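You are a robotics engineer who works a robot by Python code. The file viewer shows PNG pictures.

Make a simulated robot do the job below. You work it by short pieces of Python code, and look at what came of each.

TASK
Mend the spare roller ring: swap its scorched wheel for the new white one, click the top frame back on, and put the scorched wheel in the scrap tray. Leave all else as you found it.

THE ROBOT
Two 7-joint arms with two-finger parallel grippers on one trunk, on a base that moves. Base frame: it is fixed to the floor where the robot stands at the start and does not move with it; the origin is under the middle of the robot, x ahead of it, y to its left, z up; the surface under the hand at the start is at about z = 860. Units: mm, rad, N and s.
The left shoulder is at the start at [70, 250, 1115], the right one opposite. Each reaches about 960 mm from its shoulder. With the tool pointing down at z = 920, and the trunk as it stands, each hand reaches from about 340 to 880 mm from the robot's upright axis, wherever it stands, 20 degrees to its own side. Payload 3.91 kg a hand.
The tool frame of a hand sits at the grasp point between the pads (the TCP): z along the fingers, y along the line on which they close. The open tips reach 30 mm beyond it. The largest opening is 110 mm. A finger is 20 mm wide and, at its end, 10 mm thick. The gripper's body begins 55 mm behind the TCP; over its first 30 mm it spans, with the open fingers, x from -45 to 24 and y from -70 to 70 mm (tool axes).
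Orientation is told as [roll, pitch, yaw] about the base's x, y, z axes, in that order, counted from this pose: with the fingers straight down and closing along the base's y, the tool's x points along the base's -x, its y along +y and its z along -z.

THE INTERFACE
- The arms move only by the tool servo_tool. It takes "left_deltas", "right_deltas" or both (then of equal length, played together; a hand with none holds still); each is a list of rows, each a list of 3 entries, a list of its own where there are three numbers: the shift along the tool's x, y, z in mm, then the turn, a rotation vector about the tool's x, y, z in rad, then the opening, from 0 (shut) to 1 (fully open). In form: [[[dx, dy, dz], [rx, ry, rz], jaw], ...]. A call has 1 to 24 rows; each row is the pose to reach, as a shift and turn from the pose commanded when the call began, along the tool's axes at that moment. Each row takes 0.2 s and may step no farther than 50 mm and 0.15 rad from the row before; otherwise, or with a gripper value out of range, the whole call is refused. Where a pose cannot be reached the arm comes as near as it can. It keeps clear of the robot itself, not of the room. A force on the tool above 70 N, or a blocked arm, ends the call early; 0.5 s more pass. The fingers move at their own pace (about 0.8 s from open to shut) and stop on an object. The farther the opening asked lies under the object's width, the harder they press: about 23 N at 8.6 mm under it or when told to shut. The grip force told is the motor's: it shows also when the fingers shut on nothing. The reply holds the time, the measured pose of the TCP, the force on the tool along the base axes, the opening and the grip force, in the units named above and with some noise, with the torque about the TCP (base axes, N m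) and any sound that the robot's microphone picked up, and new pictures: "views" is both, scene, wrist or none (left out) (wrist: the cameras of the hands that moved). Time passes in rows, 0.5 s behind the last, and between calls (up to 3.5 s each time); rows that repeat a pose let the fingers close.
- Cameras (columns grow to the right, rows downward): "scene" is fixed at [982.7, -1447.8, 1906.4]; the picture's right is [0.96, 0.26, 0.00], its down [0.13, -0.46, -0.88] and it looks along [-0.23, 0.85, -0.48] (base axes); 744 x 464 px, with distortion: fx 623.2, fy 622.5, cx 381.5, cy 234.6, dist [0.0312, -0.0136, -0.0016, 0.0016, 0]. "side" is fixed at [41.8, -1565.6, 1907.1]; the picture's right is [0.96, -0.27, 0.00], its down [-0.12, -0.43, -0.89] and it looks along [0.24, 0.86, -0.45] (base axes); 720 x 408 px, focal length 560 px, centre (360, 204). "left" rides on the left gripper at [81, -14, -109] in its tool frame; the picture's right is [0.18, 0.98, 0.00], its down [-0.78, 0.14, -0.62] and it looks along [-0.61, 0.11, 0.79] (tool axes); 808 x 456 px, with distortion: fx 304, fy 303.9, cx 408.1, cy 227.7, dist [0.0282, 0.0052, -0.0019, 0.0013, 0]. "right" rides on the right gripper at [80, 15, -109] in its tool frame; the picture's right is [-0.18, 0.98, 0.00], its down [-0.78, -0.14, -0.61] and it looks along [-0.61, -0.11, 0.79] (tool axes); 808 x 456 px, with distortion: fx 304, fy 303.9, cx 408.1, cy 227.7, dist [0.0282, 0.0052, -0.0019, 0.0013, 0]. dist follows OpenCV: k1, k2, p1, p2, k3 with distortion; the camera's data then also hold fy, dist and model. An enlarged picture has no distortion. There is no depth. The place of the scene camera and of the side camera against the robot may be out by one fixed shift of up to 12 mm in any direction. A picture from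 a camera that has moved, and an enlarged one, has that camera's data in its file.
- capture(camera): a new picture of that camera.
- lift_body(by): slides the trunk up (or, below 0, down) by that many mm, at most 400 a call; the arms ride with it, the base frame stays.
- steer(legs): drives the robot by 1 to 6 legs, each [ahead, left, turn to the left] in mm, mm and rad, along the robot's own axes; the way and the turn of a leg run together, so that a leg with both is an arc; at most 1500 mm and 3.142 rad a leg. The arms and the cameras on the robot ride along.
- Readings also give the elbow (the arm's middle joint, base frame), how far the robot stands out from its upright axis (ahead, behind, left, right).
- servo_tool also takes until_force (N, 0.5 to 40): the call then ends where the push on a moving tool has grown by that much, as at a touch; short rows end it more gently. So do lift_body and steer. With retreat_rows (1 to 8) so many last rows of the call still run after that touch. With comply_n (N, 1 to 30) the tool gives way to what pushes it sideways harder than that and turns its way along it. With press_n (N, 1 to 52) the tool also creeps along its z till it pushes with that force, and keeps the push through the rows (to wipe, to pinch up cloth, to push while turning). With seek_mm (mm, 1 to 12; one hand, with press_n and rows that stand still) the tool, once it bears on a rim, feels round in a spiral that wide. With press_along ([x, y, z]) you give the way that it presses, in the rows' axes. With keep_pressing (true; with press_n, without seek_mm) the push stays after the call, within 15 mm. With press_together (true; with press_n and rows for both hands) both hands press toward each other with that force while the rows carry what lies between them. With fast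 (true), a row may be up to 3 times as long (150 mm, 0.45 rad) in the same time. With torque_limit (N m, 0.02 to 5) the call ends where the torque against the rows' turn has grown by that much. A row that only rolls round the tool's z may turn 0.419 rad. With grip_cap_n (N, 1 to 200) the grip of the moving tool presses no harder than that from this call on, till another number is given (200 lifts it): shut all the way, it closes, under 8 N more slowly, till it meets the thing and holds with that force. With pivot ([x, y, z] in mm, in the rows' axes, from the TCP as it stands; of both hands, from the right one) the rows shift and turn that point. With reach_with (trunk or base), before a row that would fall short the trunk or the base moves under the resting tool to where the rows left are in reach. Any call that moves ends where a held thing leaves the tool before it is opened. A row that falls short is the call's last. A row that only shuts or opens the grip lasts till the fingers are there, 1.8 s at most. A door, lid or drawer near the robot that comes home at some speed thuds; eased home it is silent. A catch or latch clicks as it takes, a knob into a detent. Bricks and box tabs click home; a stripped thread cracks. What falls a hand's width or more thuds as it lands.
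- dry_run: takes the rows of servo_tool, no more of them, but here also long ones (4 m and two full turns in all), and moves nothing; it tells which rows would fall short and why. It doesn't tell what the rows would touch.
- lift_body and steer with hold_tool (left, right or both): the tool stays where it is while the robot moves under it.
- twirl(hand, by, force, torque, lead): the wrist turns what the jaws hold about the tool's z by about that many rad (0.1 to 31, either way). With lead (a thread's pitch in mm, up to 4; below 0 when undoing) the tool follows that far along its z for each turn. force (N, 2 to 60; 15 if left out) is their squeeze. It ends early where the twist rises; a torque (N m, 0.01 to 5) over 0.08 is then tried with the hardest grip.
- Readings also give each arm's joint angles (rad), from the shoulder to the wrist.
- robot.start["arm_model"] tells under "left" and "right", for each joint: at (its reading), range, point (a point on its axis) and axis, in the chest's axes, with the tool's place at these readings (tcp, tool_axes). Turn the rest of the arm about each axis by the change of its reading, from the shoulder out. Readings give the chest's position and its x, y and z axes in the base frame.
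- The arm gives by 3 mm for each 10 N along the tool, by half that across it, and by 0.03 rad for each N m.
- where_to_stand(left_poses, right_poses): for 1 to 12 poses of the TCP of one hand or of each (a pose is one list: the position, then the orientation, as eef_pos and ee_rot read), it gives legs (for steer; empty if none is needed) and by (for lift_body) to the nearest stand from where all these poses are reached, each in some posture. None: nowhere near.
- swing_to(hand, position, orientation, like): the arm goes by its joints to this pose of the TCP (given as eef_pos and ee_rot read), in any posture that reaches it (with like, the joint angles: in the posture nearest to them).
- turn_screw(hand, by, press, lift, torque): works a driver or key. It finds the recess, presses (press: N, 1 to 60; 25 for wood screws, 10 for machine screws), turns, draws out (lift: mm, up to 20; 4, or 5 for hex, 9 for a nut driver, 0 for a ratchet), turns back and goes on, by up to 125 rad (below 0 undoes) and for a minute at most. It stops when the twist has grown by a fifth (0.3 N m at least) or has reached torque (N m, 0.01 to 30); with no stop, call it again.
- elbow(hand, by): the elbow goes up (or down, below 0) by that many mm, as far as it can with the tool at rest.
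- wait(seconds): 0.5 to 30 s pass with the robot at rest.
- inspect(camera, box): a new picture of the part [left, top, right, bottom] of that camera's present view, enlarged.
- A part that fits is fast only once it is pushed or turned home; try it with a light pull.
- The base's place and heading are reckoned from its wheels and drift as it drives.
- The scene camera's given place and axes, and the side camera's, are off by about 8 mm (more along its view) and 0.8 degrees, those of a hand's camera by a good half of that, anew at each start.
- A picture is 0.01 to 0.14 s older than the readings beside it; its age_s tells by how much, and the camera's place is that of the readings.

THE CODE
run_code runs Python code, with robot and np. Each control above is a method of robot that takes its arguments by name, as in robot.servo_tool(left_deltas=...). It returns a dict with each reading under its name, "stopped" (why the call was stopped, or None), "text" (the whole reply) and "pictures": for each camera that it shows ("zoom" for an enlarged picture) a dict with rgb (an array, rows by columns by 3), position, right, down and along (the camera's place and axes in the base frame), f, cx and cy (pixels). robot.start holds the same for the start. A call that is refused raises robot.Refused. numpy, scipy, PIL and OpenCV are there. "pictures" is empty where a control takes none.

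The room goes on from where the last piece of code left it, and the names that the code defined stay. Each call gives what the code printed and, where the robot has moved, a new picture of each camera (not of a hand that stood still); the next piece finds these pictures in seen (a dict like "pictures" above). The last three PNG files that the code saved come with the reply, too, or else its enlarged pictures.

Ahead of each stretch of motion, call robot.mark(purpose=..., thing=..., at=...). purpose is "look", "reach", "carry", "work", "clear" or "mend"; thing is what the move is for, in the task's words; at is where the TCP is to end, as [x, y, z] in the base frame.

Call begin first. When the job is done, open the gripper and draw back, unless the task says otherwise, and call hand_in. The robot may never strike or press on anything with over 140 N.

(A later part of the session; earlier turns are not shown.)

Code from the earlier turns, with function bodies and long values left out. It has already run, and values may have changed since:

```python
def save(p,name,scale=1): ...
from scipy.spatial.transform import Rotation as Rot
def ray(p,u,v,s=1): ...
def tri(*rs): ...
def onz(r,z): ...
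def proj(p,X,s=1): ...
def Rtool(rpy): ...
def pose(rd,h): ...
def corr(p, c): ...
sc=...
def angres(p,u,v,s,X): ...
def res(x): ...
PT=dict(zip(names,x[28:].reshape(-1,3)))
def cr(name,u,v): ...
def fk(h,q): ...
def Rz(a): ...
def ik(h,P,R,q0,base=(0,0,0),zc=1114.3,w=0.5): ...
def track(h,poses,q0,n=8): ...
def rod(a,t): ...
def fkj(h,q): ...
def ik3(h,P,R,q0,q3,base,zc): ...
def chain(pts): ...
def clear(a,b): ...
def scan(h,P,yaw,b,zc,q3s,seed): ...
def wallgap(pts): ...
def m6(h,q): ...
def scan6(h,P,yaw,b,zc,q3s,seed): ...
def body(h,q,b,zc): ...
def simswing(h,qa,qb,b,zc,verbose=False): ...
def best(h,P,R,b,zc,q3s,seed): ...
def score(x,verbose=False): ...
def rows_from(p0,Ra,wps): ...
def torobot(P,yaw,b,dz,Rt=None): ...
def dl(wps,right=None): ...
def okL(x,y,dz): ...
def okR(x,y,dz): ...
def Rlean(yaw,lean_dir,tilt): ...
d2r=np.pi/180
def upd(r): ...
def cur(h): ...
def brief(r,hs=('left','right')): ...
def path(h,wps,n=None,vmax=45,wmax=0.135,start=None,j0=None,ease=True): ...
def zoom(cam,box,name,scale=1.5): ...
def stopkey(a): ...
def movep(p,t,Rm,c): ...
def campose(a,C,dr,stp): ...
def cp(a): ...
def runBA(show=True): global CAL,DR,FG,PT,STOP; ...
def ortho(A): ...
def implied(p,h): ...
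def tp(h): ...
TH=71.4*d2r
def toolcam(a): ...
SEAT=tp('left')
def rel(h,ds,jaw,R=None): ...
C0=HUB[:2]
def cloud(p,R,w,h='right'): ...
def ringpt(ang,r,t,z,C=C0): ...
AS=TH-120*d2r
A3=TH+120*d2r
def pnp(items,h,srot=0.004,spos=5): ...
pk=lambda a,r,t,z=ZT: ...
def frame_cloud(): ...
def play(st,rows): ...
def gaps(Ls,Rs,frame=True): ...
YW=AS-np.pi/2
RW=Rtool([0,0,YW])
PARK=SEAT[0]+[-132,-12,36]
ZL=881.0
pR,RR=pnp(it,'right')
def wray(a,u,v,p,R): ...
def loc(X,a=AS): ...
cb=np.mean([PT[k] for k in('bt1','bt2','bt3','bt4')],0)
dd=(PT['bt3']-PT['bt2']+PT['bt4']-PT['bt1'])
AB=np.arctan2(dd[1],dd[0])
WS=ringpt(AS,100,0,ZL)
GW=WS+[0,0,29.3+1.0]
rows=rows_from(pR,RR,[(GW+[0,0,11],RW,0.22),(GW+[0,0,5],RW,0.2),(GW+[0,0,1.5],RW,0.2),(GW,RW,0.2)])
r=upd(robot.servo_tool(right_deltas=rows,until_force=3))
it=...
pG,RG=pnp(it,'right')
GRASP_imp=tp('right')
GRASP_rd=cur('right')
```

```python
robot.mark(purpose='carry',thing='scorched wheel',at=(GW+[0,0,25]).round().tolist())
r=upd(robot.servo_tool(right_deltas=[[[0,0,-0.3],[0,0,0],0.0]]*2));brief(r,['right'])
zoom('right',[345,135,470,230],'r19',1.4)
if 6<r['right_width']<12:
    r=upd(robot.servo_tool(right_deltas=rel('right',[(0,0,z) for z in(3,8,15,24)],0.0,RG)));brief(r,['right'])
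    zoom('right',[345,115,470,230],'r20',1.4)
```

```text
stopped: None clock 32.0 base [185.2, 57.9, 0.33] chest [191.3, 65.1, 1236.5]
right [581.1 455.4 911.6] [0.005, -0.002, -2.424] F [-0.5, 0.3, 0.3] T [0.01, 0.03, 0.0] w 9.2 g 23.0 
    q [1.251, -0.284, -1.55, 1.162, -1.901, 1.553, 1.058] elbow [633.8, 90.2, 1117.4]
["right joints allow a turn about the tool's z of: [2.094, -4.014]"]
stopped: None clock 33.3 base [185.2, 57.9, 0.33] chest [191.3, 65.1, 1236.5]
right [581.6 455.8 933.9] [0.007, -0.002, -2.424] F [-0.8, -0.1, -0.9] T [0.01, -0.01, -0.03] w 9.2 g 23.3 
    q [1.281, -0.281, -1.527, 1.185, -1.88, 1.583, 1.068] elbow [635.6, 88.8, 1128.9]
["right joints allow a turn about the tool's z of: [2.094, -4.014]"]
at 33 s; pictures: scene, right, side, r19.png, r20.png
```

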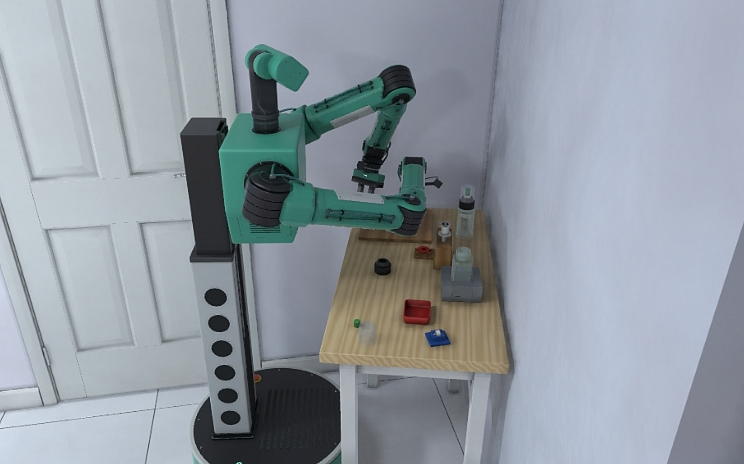

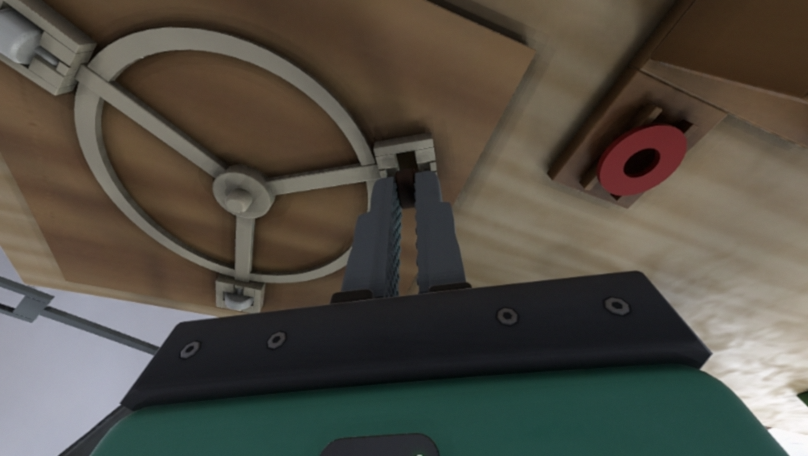

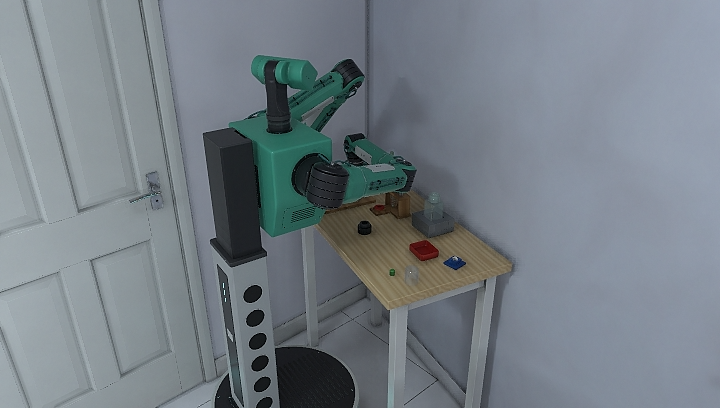

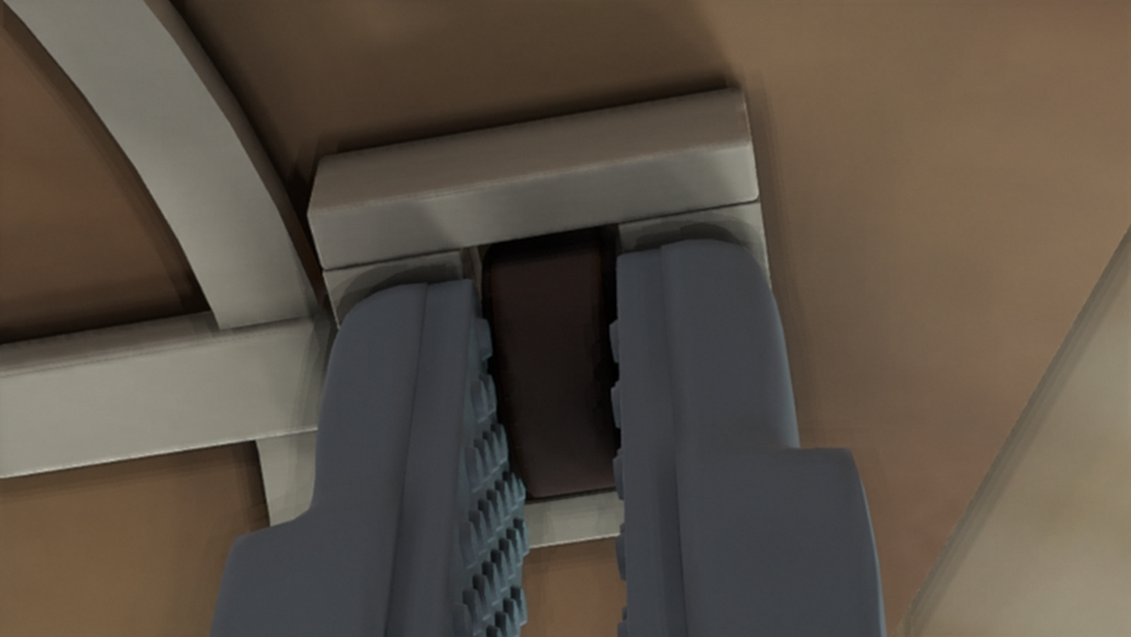

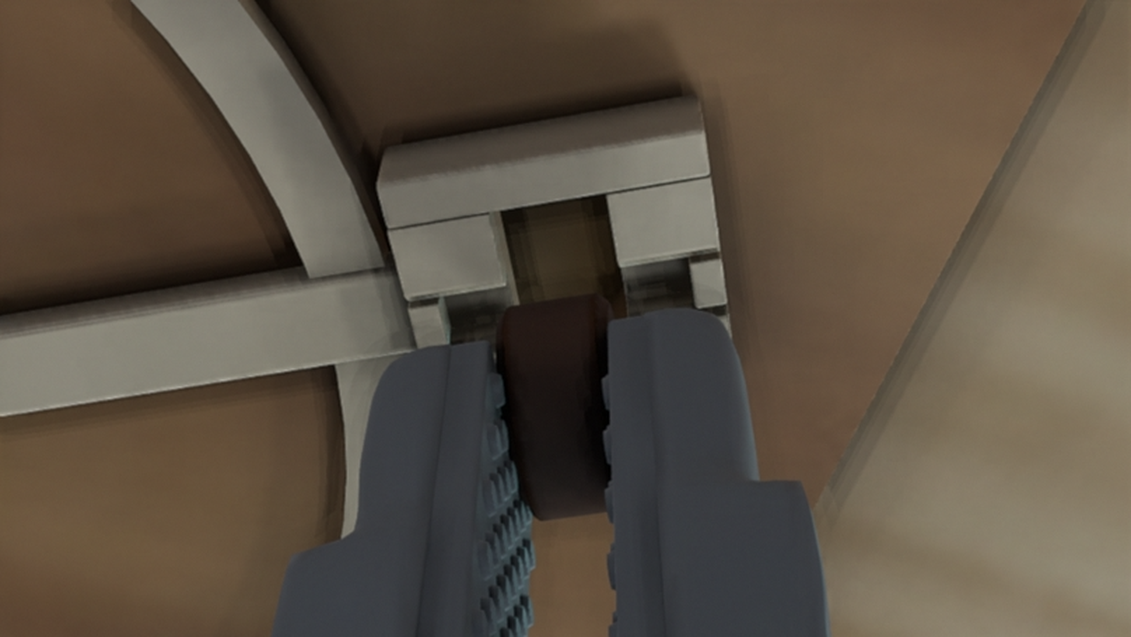

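```python
tc=[onz(cr('r9',*uv),885) for uv in[(272,0),(640,88),(634,352),(340,275)]];print(tc)
TR=np.array([708.5,-3.5,0])
sR=tp('right')
ra=path('right',[((588,345,962),Rtool([0,0,-112*d2r]),0),((640,130,962),Rtool([0,0,-88*d2r]),0),(TR+[-3,8,942],Rtool([0,0,-76*d2r]),0),(TR+[0,0,914],Rtool([0,0,-75*d2r]),0)],start=sR,j0=0)
Rs=[(p_,R_,9) for p_,R_,j in play(sR,ra)];gaps([(PARK,SEAT[1],0)]*len(ra),Rs)
t=robot.dry_run(right_deltas=ra)['text'];print(t)
if 'every row' in t:
    robot.mark(purpose='carry',thing='scorched wheel to the scrap tray',at=[708,-4,906])
    r=upd(robot.servo_tool(right_deltas=ra));brief(r);print(tp('right')[0])
    zoom('scene',[395,285,445,329],'s13',1.5)
```

```text
[array([680.16, -51.7 , 885.  ]), array([658.93,  35.93, 885.  ]), array([736.97,  48.1 , 885.  ]), array([751.01, -39.06, 885.  ])]
0 [385. 527. 948.] [582. 444. 939.] hand 69 frame 91 [136. 140.  79. 292. 207.  91. 119.] zmin 909 wall 72
1 [385. 527. 948.] [583. 422. 947.] hand 81 frame 92 [120. 127.  73. 273. 194. 101. 131.] zmin 917 wall 72
2 [385. 527. 948.] [584. 394. 956.] hand 100 frame 103 [102. 113.  72. 250. 177. 117. 147.] zmin 926 wall 72
3 [385. 527. 948.] [587. 363. 961.] hand 118 frame 118 [ 86. 101.  75. 227. 153. 135. 164.] zmin 931 wall 72
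4 [385. 527. 948.] [589. 330. 962.] hand 146 frame 131 [ 72.  90.  83. 204. 126. 155. 182.] zmin 932 wall 72
5 [385. 527. 948.] [595. 293. 962.] hand 183 frame 155 [ 60.  81. 101. 178.  94. 179. 202.] zmin 932 wall 72
6 [385. 527. 948.] [604. 253. 962.] hand 219 frame 186 [ 63.  83. 121. 152.  65. 206. 227.] zmin 932 wall 72
7 [385. 527. 948.] [615. 211. 962.] hand 255 frame 224 [ 82.  99. 137. 130.  59. 237. 255.] zmin 932 wall 72
8 [385. 527. 948.] [627. 170. 962.] hand 294 frame 266 [ 99. 124. 161. 114.  75. 269. 285.] zmin 932 wall 72
9 [385. 527. 948.] [640. 131. 962.] hand 330 frame 308 [116. 142. 187. 102. 104. 301. 316.] zmin 932 wall 72
10 [385. 527. 948.] [657.  91. 961.] hand 366 frame 342 [138. 162. 214.  93. 143. 334. 347.] zmin 931 wall 72
11 [385. 527. 948.] [680.  50. 956.] hand 407 frame 378 [163. 186. 244.  98. 189. 369. 380.] zmin 926 wall 72
12 [385. 527. 948.] [699.  17. 948.] hand 442 frame 406 [187. 205. 270. 113. 222. 398. 407.] zmin 918 wall 72
13 [385. 527. 948.] [707.   1. 935.] hand 458 frame 416 [197. 212. 279. 121. 227. 412. 419.] zmin 905 wall 72
14 [385. 527. 948.] [709.  -4. 914.] hand 461 frame 413 [196. 207. 277. 116. 218. 416. 420.] zmin 884 wall 72
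every row is in reach
stopped: None clock 37.4 base [185.2, 57.9, 0.33] chest [193.4, 63.3, 1236.0]
left [386.8 526.3 950.1] [-0.002, 0.354, 1.239] F [0.3, -0.5, 0.5] T [-0.01, -0.02, -0.03] w 30.7 g 22.6 
    q [2.065, -0.175, 2.41, 2.253, 1.246, 0.949, 2.417] elbow [527.4, 382.3, 1411.2]
right [708.3  -3.7 912.1] [0.001, 0.0, -1.308] F [0.2, 0.4, 0.6] T [-0.01, -0.02, 0.01] w 9.2 g 23.4 
    q [1.271, 0.935, -1.595, 2.098, -1.864, 1.429, -0.318] elbow [664.0, -366.9, 1159.7]
["right joints allow a turn about the tool's z of: [3.316, -2.618]"]
[708.87  -1.57 913.73]
at 37 s; pictures: scene, right, side, s13.png
```

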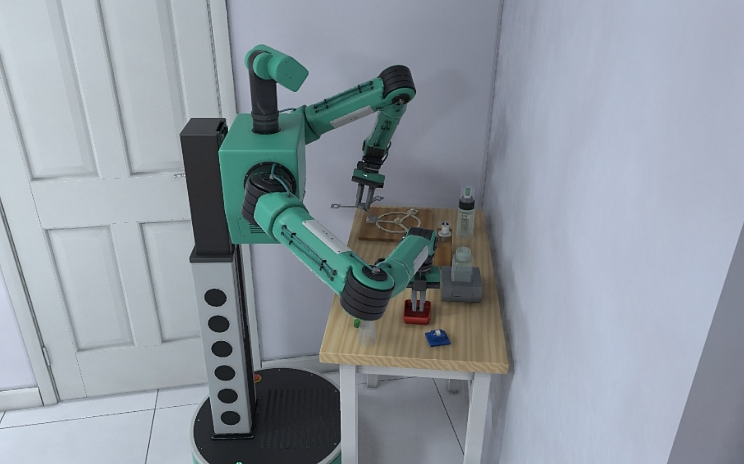

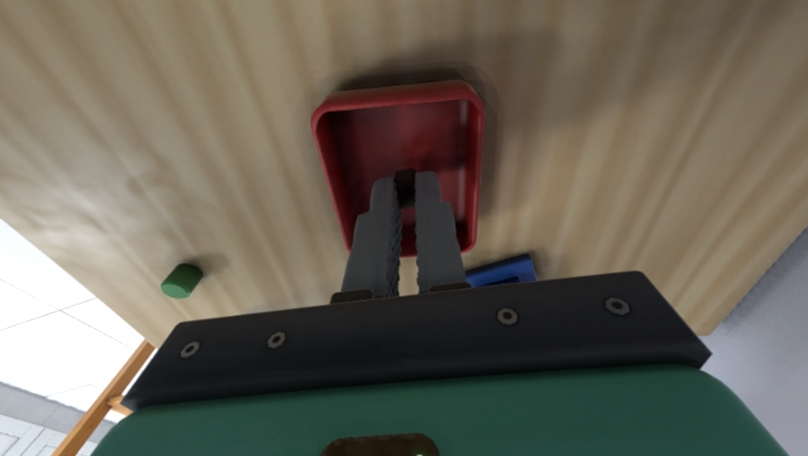

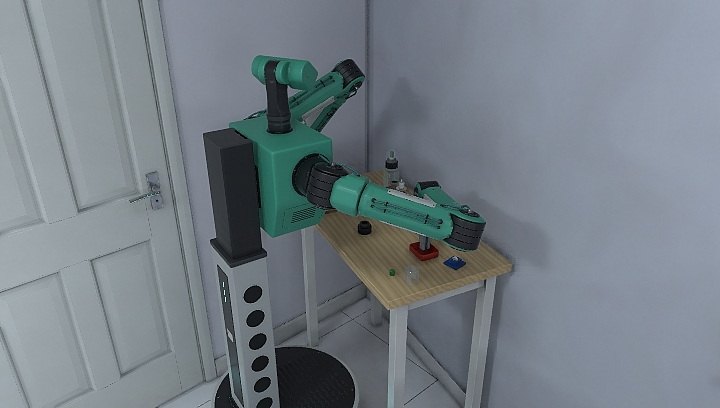

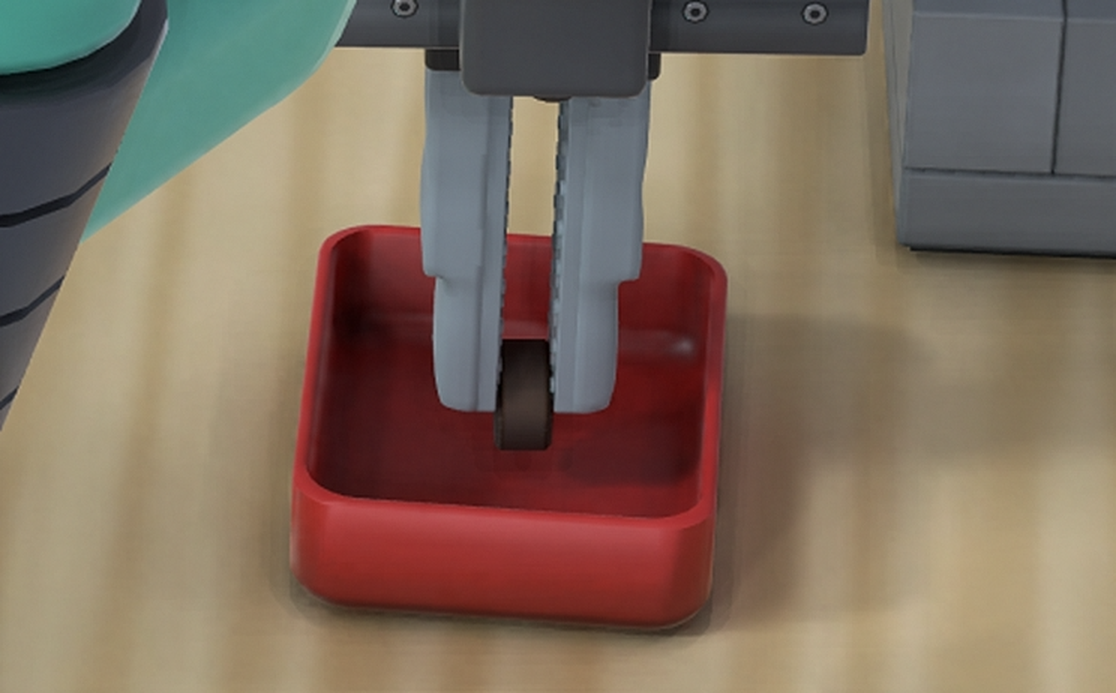

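```python
r=upd(robot.servo_tool(right_deltas=rel('right',[(0,0,-z) for z in(3.5,6.5,9)],0.0),until_force=2.5));brief(r,['right'])
YB=AB-np.pi/2;RB=Rtool([0,0,YB]);GB=np.r_[cb[:2],881.3+29.3+1.0];print(np.degrees(YB),GB)
sR=tp('right')
first=[(sR[0],sR[1],0.22)]
ra2=path('right',[(sR[0]+[2,-2,30],sR[1],0.22),((sR[0]+GB)/2+[0,0,42],Rtool([0,0,-68*d2r]),0.22),(GB+[0,0,20],RB,0.22)],start=sR,j0=0.22,vmax=28)
ra=rows_from(*sR,first)+ra2
print([p_.round().tolist() for p_,_,_ in play(sR,ra)])
t=robot.dry_run(right_deltas=ra)['text'];print(t)
if 'every row' in t:
    robot.mark(purpose='reach',thing='new white wheel',at=GB.round().tolist())
    r=upd(robot.servo_tool(right_deltas=ra));brief(r,['right']);print(tp('right')[0]-GB)
    zoom('scene',[395,295,465,355],'s14',1.5);zoom('right',[330,100,490,240],'r21',1.4)
```

```text
stopped: stopped in row 3 (right hand): the force on the tool changed by as much as was asked; the commanded pose now lies on the row's line, as far along as the tool got clock 38.8 base [185.2, 57.9, 0.33] chest [193.5, 63.4, 1235.9]
right [708.8  -2.5 906.8] [0.001, 0.0, -1.308] F [0.1, 0.2, 0.3] T [-0.01, 0.01, 0.01] w 9.2 g 22.9 
    q [1.26, 0.934, -1.599, 2.091, -1.876, 1.421, -0.321] elbow [662.4, -366.5, 1158.6]
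["right joints allow a turn about the tool's z of: [3.316, -2.618]", "stopped in row 3 (right hand): the force on the tool changed by as much as was asked; the commanded pose now lies on the row's line, as far along as the tool got"]
-62.243169872393395 [785.78 -95.52 911.6 ]
[[708.0, -2.0, 908.0], [708.0, -2.0, 921.0], [710.0, -4.0, 938.0], [720.0, -16.0, 946.0], [738.0, -38.0, 951.0], [753.0, -56.0, 951.0], [767.0, -74.0, 946.0], [779.0, -88.0, 937.0], [786.0, -96.0, 932.0]]
every row is in reach
stopped: None clock 41.2 base [185.2, 57.9, 0.33] chest [193.5, 62.9, 1236.0]
right [787.8 -96.7 927.6] [-0.001, 0.006, -1.087] F [-0.4, 0.2, -0.7] T [0.03, -0.01, 0.0] w 24.2 g 0.1 
    q [1.293, 1.122, -1.545, 1.948, -1.766, 1.403, -0.887] elbow [623.0, -423.3, 1186.8]
["right joints allow a turn about the tool's z of: [3.84, -2.094]"]
[ 0.44  0.16 16.97]
at 41 s; pictures: scene, right, side, s14.png, r21.png
```

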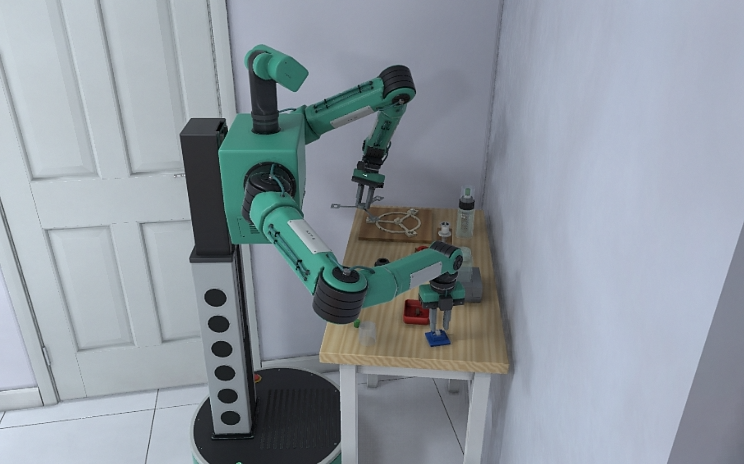

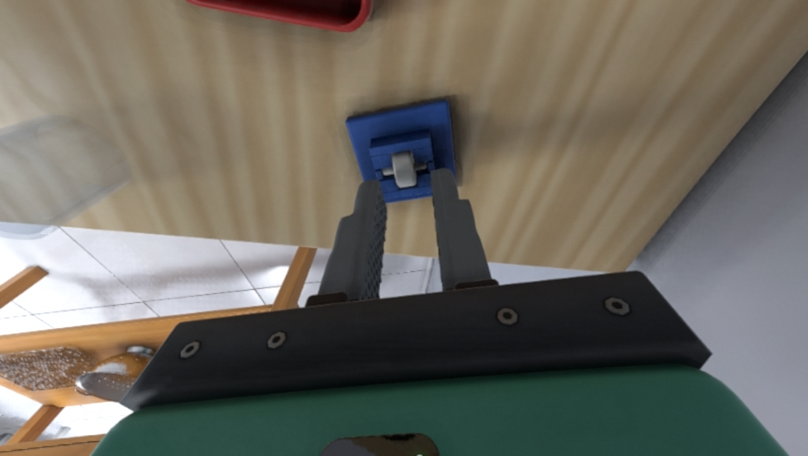

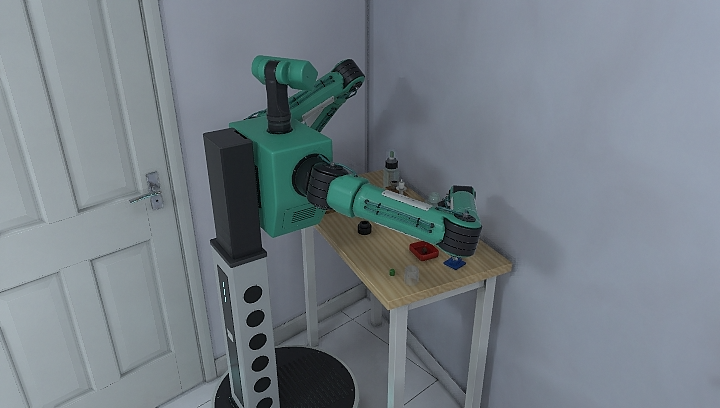

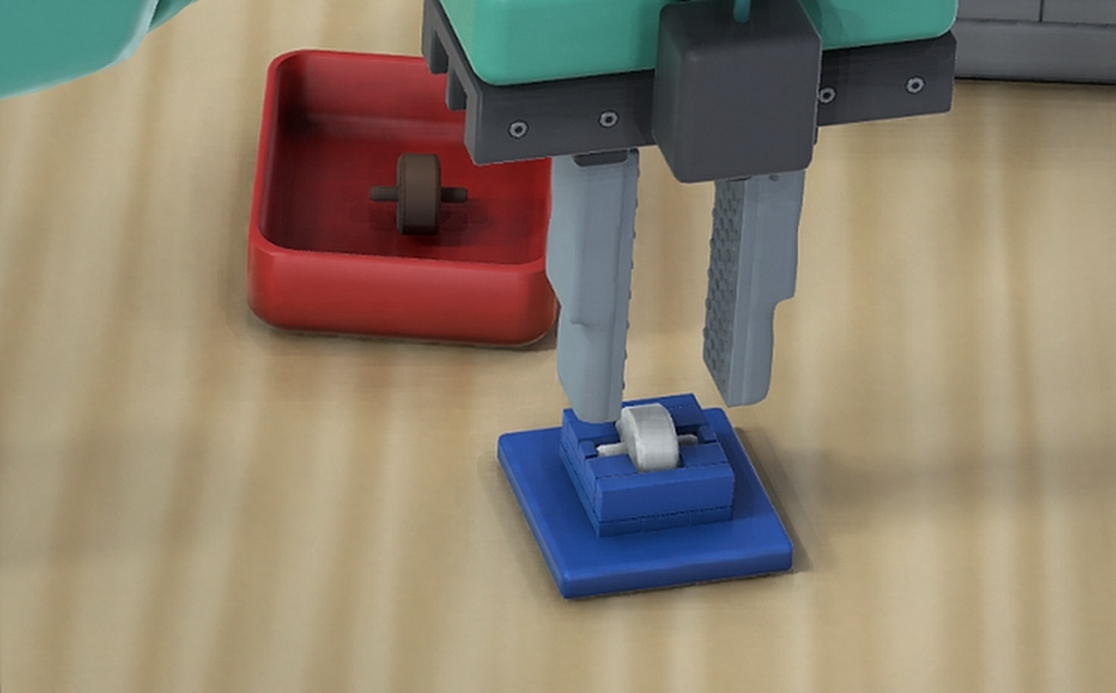

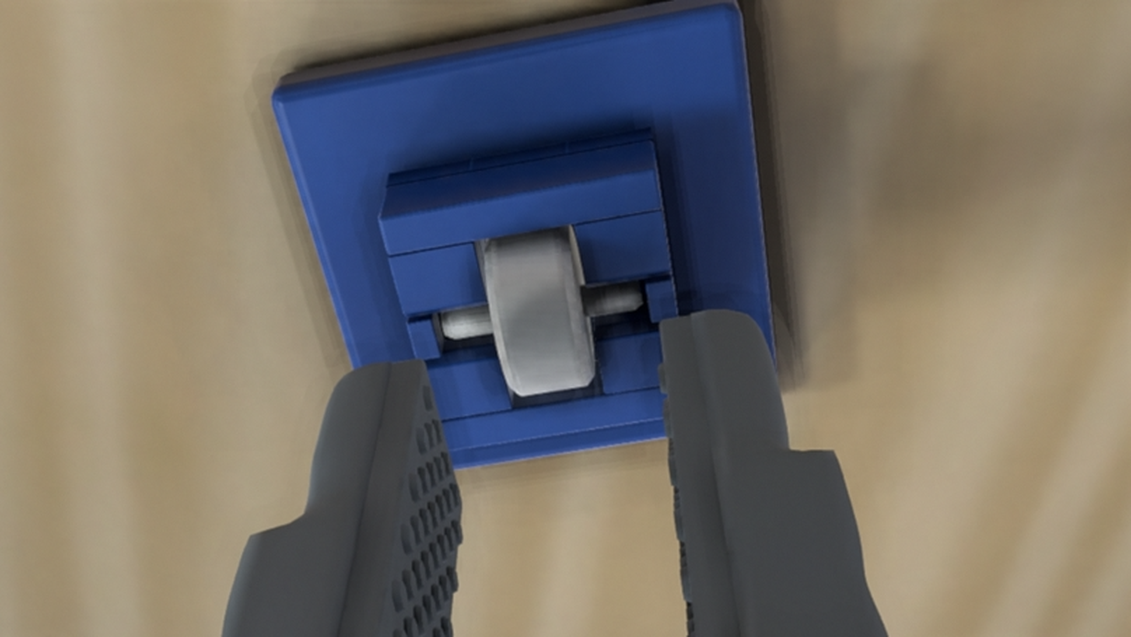

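```python
zoom('right',[355,120,455,205],'r22',1.4)
def bp(r_,t,z=881.3): return np.r_[cb[:2],0]+Rz(AB)@[r_,t,z]
def bl(X): return Rz(-AB)@(X-np.r_[cb[:2],0])
it=[('r21',378,219,bp(-15.8,15.8)),('r21',657,174,bp(15.8,15.8)),('r21',474,242,bp(-5.8,11.2)),('r21',573,224,bp(5.9,11.2)),('r21',512,410,bp(-5.8,-11.2)),('r21',604,395,bp(5.9,-11.2)),('r21',388,255,bp(-15.8,11.2)),('r21',663,210,bp(15.8,11.2))]
pR,RR=pnp(it,'right',spos=2);print(bl(pR),Rot.from_matrix(RR@RB.T).as_rotvec()*1000)
for nm,uv in dict(pinin=(441,327),pinout=(643,294),pin_e1=(470,308),pin_e2=(473,337),pin_e3=(615,285),pin_e4=(618,314)).items(): print(nm,bl(onz(wray('r21',*uv,pR,RR),879.3)))
for nm,uv in dict(wtop=(552,391),wbot=(528,232)).items():
    o,d=wray('r21',*uv,pR,RR);o=bl(o);d=Rz(-AB)@d;print(nm,np.cross(o[1:]-[0,879.3],d[1:])/np.linalg.norm(d[1:]))
```

```text
pnp shift [ 2.15 -2.2  -0.34] [-0.32 -0.16  0.87] res mm [ 0.05 -0.04 -0.12 -0.27 -0.05 -0.    0.18  0.14 -0.03 -0.09  0.14  0.02  0.06  0.13 -0.19  0.09]
[  1.34  -3.02 928.23] [3.28 2.07 1.86]
pinin [-12.26   0.35 879.3 ]
pinout [ 12.31   0.45 879.3 ]
pin_e1 [ -8.28   2.21 879.3 ]
pin_e2 [ -8.75  -1.63 879.3 ]
pin_e3 [  9.22   2.17 879.3 ]
pin_e4 [  9.    -1.62 879.3 ]
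wtop 9.254189555669981
wbot -9.613249789181861
at 41 s; pictures: r22.png
```

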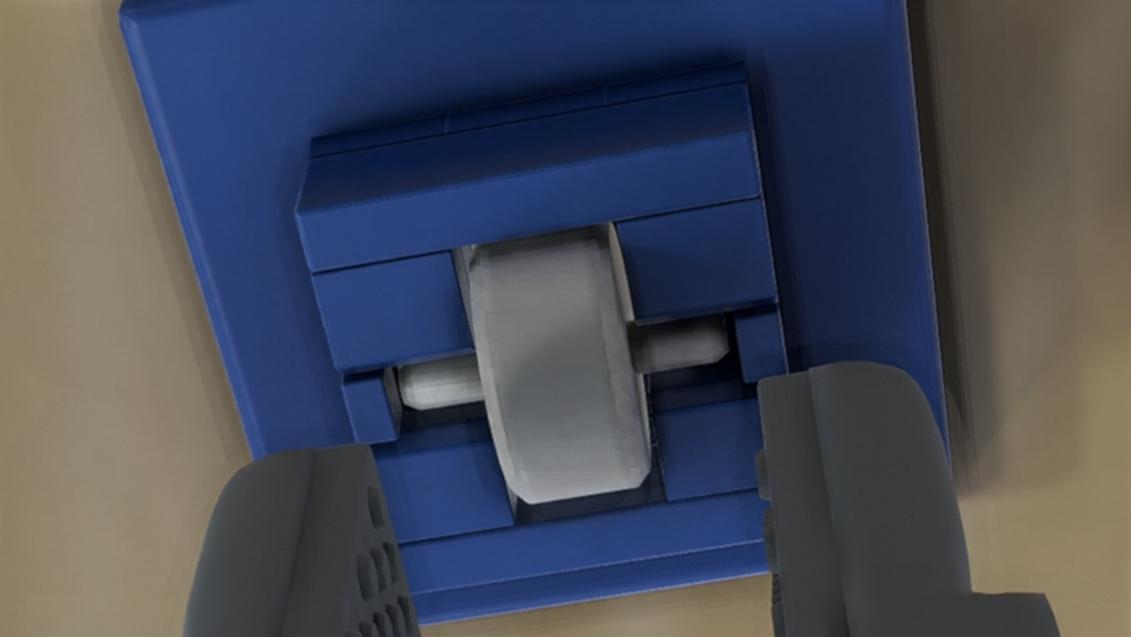

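```python
GB=bp(0,0.4,881.3+29.3+1.0)
rows=rows_from(pR,RR,[(GB+[0,0,10],RB,0.22),(GB+[0,0,4.5],RB,0.2),(GB+[0,0,1.5],RB,0.2),(GB,RB,0.2)])
r=upd(robot.servo_tool(right_deltas=rows,until_force=3));brief(r,['right'])
zoom('right',[345,135,470,230],'r23',1.4)
```

```text
stopped: None clock 42.5 base [185.2, 57.9, 0.33] chest [192.0, 63.7, 1239.6]
right [784.6 -92.2 912. ] [0.004, 0.004, -1.086] F [-1.2, 0.3, 1.1] T [0.0, 0.03, -0.02] w 22.1 g 0.3 
    q [1.279, 1.11, -1.578, 1.943, -1.796, 1.361, -0.871] elbow [623.3, -422.7, 1184.2]
["right joints allow a turn about the tool's z of: [3.84, -2.094]"]
at 42 s; pictures: scene, right, side, r23.png
```

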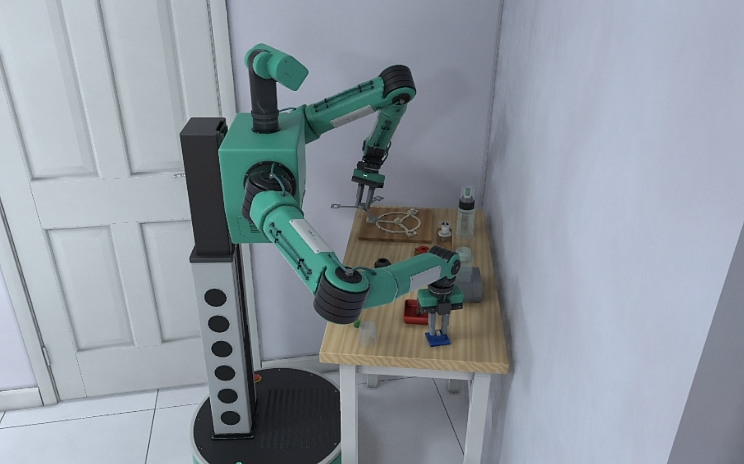

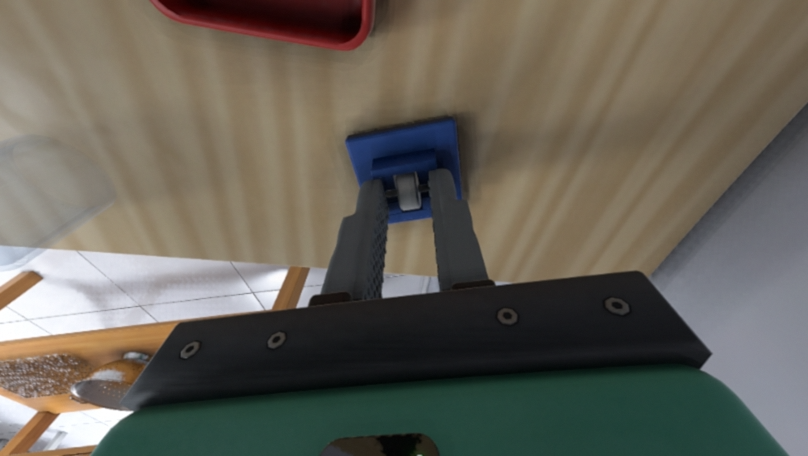

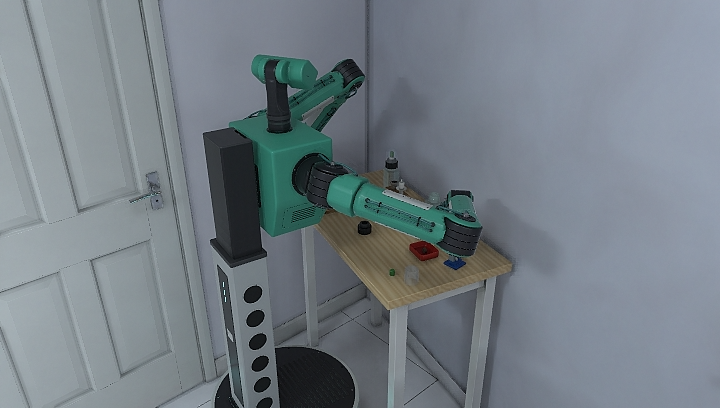

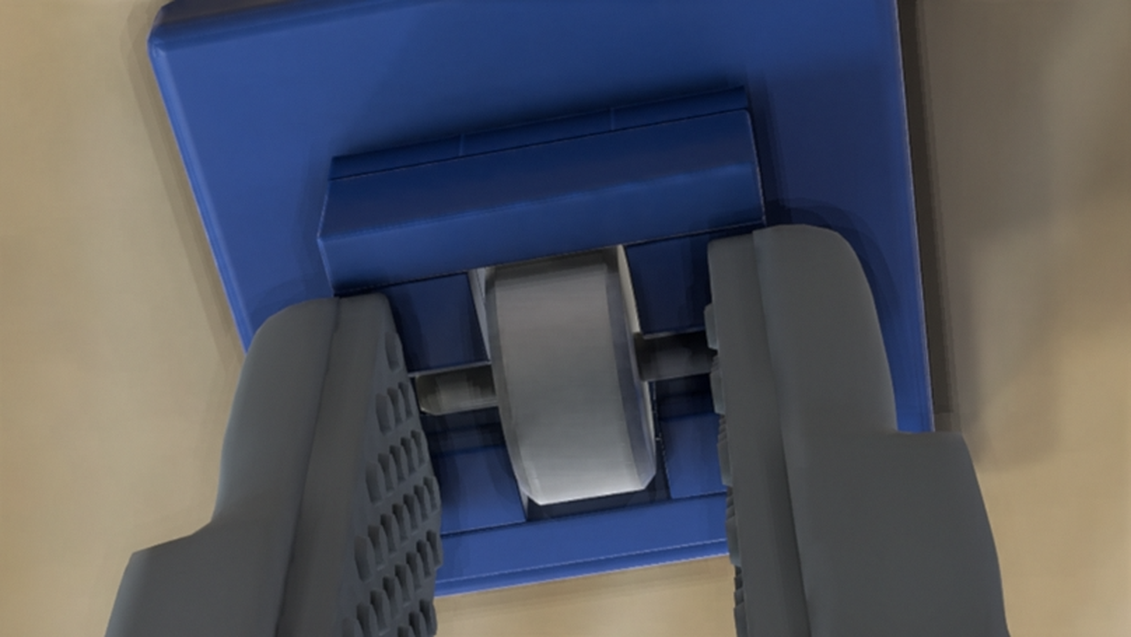

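```python
it=[('r23',317,238,bp(-15.8,15.8)),('r23',758,157,bp(15.8,15.8)),('r23',467,271,bp(-5.8,11.2)),('r23',623,245,bp(5.9,11.2)),('r23',526,521,bp(-5.8,-11.2)),('r23',669,499,bp(5.9,-11.2)),('r23',334,293,bp(-15.8,11.2)),('r23',765,221,bp(15.8,11.2))]
pR,RR=pnp(it,'right',spos=2);print(bl(pR),bl(pR+29.3*RR[:,2]),Rot.from_matrix(RR@RB.T).as_rotvec()*1000)
e=GB-pR;e[2]=np.clip(e[2],-0.5,0.3);d=(RR.T@e);print(d)
if np.linalg.norm(e)<2.5:
    robot.mark(purpose='carry',thing='new white wheel',at=(GB+[0,0,22]).round().tolist())
    r=upd(robot.servo_tool(right_deltas=[[d.tolist(),[0,0,0],0.18],[d.tolist(),[0,0,0],0.0]]));brief(r,['right'])
    zoom('right',[345,135,470,230],'r24',1.4)
```

```text
pnp shift [ 0.92 -0.66 -0.85] [ 0.3  -0.58 -0.48] res mm [ 0.01 -0.14 -0.19  0.45 -0.   -0.04  0.24 -0.04 -0.02 -0.04  0.26 -0.03 -0.08 -0.05 -0.13  0.08]
[ -0.35   1.23 911.81] [ -0.16   1.4  882.51] [ 8.04 -3.11 -0.39]
[-0.84  0.35  0.21]
stopped: None clock 43.3 base [185.2, 57.9, 0.33] chest [192.2, 63.8, 1239.5]
right [784.2 -93.3 911.9] [0.001, 0.005, -1.086] F [0.0, 0.7, 1.3] T [-0.02, 0.03, -0.02] w 9.2 g 22.8 
    q [1.279, 1.11, -1.578, 1.941, -1.792, 1.363, -0.874] elbow [624.9, -425.2, 1185.1]
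["right joints allow a turn about the tool's z of: [3.84, -2.094]"]
at 43 s; pictures: scene, right, side, r24.png
```

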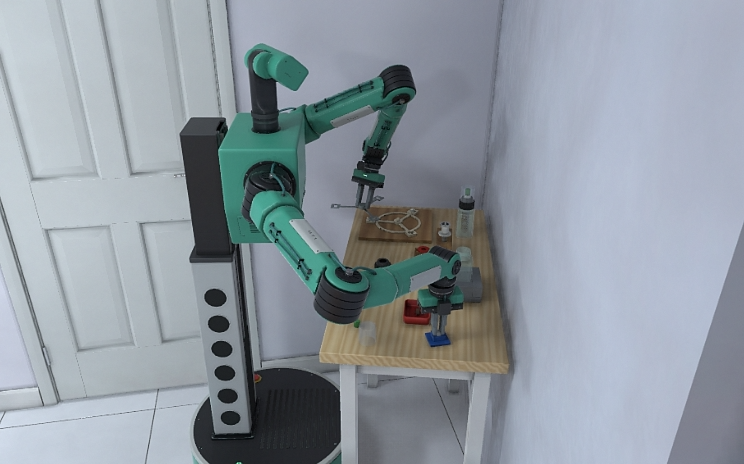

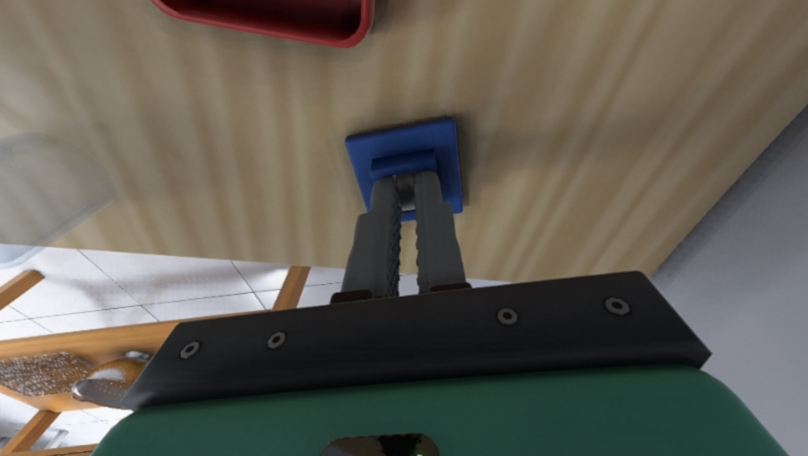

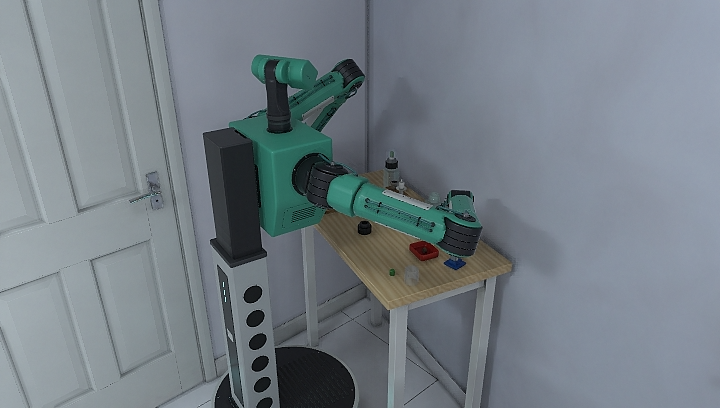

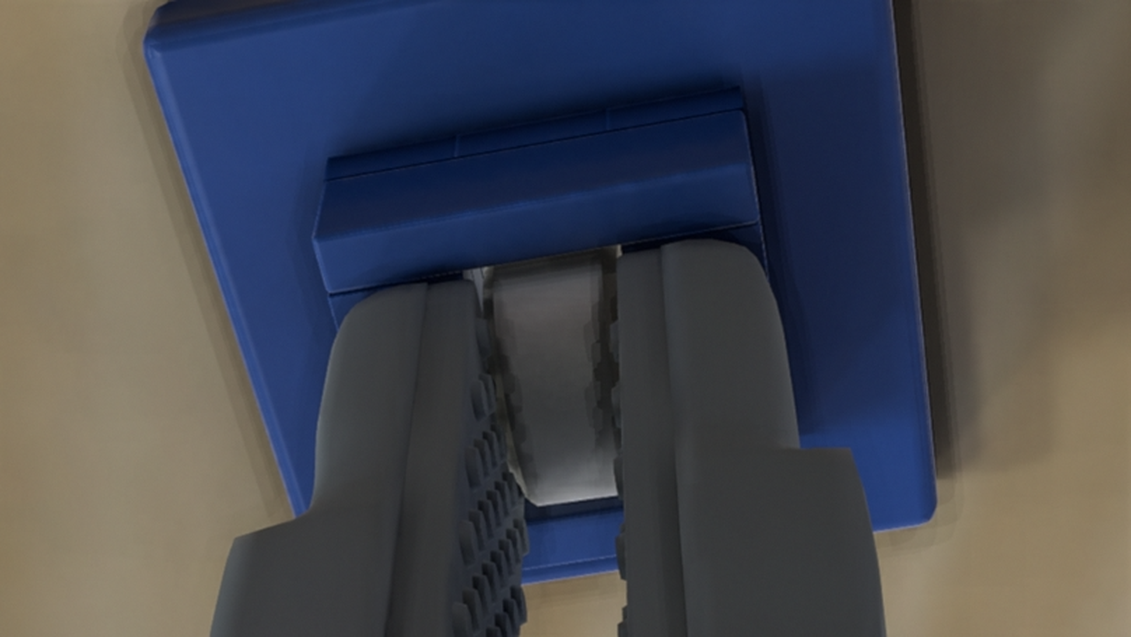

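```python
sR=tp('right')
first=[(sR[0]+[0,0,z],sR[1],0) for z in(3,10,22)]
HOV=GRASP_imp[0]+[0,0,22]+Rz(AS)@[0,1.0,0]
ra2=path('right',[(sR[0]+[-12,15,46],Rtool([0,0,-65*d2r]),0),((690,30,964),Rtool([0,0,-78*d2r]),0),((630,150,964),Rtool([0,0,-90*d2r]),0),((587,345,962),Rtool([0,0,-114*d2r]),0),(HOV+[0,-6,9],Rtool([0,0,YW+0.03]),0),(HOV,RW,0)],start=first[-1][:2],j0=0)
ra=rows_from(*sR,first+[(p_,R_,0) for p_,R_,j in play(first[-1][:2],ra2)])
Rs=[(p_,R_,9) for p_,R_,j in play(sR,ra)];gaps([(PARK,SEAT[1],0)]*len(ra),Rs)
t=robot.dry_run(right_deltas=ra)['text'];print(t)
if 'every row' in t:
    robot.mark(purpose='carry',thing='new white wheel into the ring',at=GW.round().tolist())
    r=upd(robot.servo_tool(right_deltas=ra));brief(r);print(tp('right')[0]-HOV)
    zoom('right',[345,115,470,230],'r25',1.4);zoom('right',[0,0,460,330],'r26',1.4);zoom('left',[0,50,130,180],'l23',1.4)
```

```text
0 [385. 527. 948.] [784. -94. 916.] hand 572 frame 520 [289. 298. 372. 158. 311. 505. 509.] zmin 886 wall 72
1 [385. 527. 948.] [784. -94. 923.] hand 572 frame 522 [291. 299. 373. 160. 314. 505. 510.] zmin 893 wall 72
2 [385. 527. 948.] [784. -94. 935.] hand 571 frame 525 [293. 303. 376. 164. 320. 506. 511.] zmin 905 wall 72
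3 [385. 527. 948.] [776. -85. 954.] hand 558 frame 519 [287. 300. 371. 165. 321. 497. 505.] zmin 924 wall 72
4 [385. 527. 948.] [758. -61. 961.] hand 530 frame 495 [265. 280. 349. 154. 302. 474. 483.] zmin 931 wall 72
5 [385. 527. 948.] [730. -27. 963.] hand 488 frame 456 [231. 249. 315. 138. 270. 440. 450.] zmin 933 wall 72
6 [385. 527. 948.] [702.  12. 964.] hand 444 frame 416 [198. 218. 280. 118. 234. 404. 416.] zmin 934 wall 72
7 [385. 527. 948.] [678.  50. 964.] hand 404 frame 379 [168. 191. 248. 101. 189. 371. 383.] zmin 934 wall 72
8 [385. 527. 948.] [656.  89. 964.] hand 366 frame 344 [142. 166. 218.  96. 146. 338. 351.] zmin 934 wall 72
9 [385. 527. 948.] [638. 129. 964.] hand 330 frame 310 [120. 145. 190. 104. 105. 304. 319.] zmin 934 wall 72
10 [385. 527. 948.] [624. 170. 964.] hand 293 frame 265 [103. 125. 163. 117.  73. 271. 287.] zmin 934 wall 72
11 [385. 527. 948.] [611. 214. 964.] hand 251 frame 221 [ 83. 100. 138. 134.  58. 236. 255.] zmin 934 wall 72
12 [385. 527. 948.] [601. 259. 963.] hand 214 frame 180 [ 63.  84. 121. 158.  69. 203. 225.] zmin 933 wall 72
13 [385. 527. 948.] [592. 303. 963.] hand 172 frame 148 [ 63.  84.  99. 186. 103. 173. 198.] zmin 933 wall 72
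14 [385. 527. 948.] [587. 343. 962.] hand 134 frame 124 [ 78.  95.  81. 214. 136. 147. 175.] zmin 932 wall 72
15 [385. 527. 948.] [584. 382. 960.] hand 106 frame 110 [ 96. 110.  74. 242. 168. 125. 155.] zmin 930 wall 72
16 [385. 527. 948.] [582. 418. 954.] hand 84 frame 92 [118. 128.  77. 270. 195. 106. 138.] zmin 924 wall 72
17 [385. 527. 948.] [581. 445. 946.] hand 68 frame 90 [137. 143.  83. 293. 211.  93. 124.] zmin 916 wall 72
18 [385. 527. 948.] [581. 457. 934.] hand 64 frame 88 [145. 148.  84. 303. 213.  86. 114.] zmin 904 wall 72
every row is in reach
stopped: None clock 48.2 base [185.2, 57.9, 0.33] chest [193.5, 65.0, 1238.3]
left [387.  528.6 948.8] [-0.005, 0.354, 1.239] F [0.7, -1.0, -0.4] T [0.03, 0.01, 0.01] w 30.7 g 22.7 
    q [2.061, -0.173, 2.414, 2.253, 1.251, 0.944, 2.414] elbow [529.4, 386.4, 1412.1]
right [578.6 454.4 932.5] [0.004, -0.005, -2.41] F [-0.1, 0.4, 0.4] T [-0.01, 0.0, 0.01] w 9.2 g 22.8 
    q [1.269, -0.281, -1.527, 1.189, -1.89, 1.585, 1.058] elbow [637.2, 88.9, 1131.3]
["right joints allow a turn about the tool's z of: [2.094, -4.014]"]
[-2.85 -2.64 -1.48]
at 48 s; pictures: scene, right, side, r25.png, r26.png, l23.png
```

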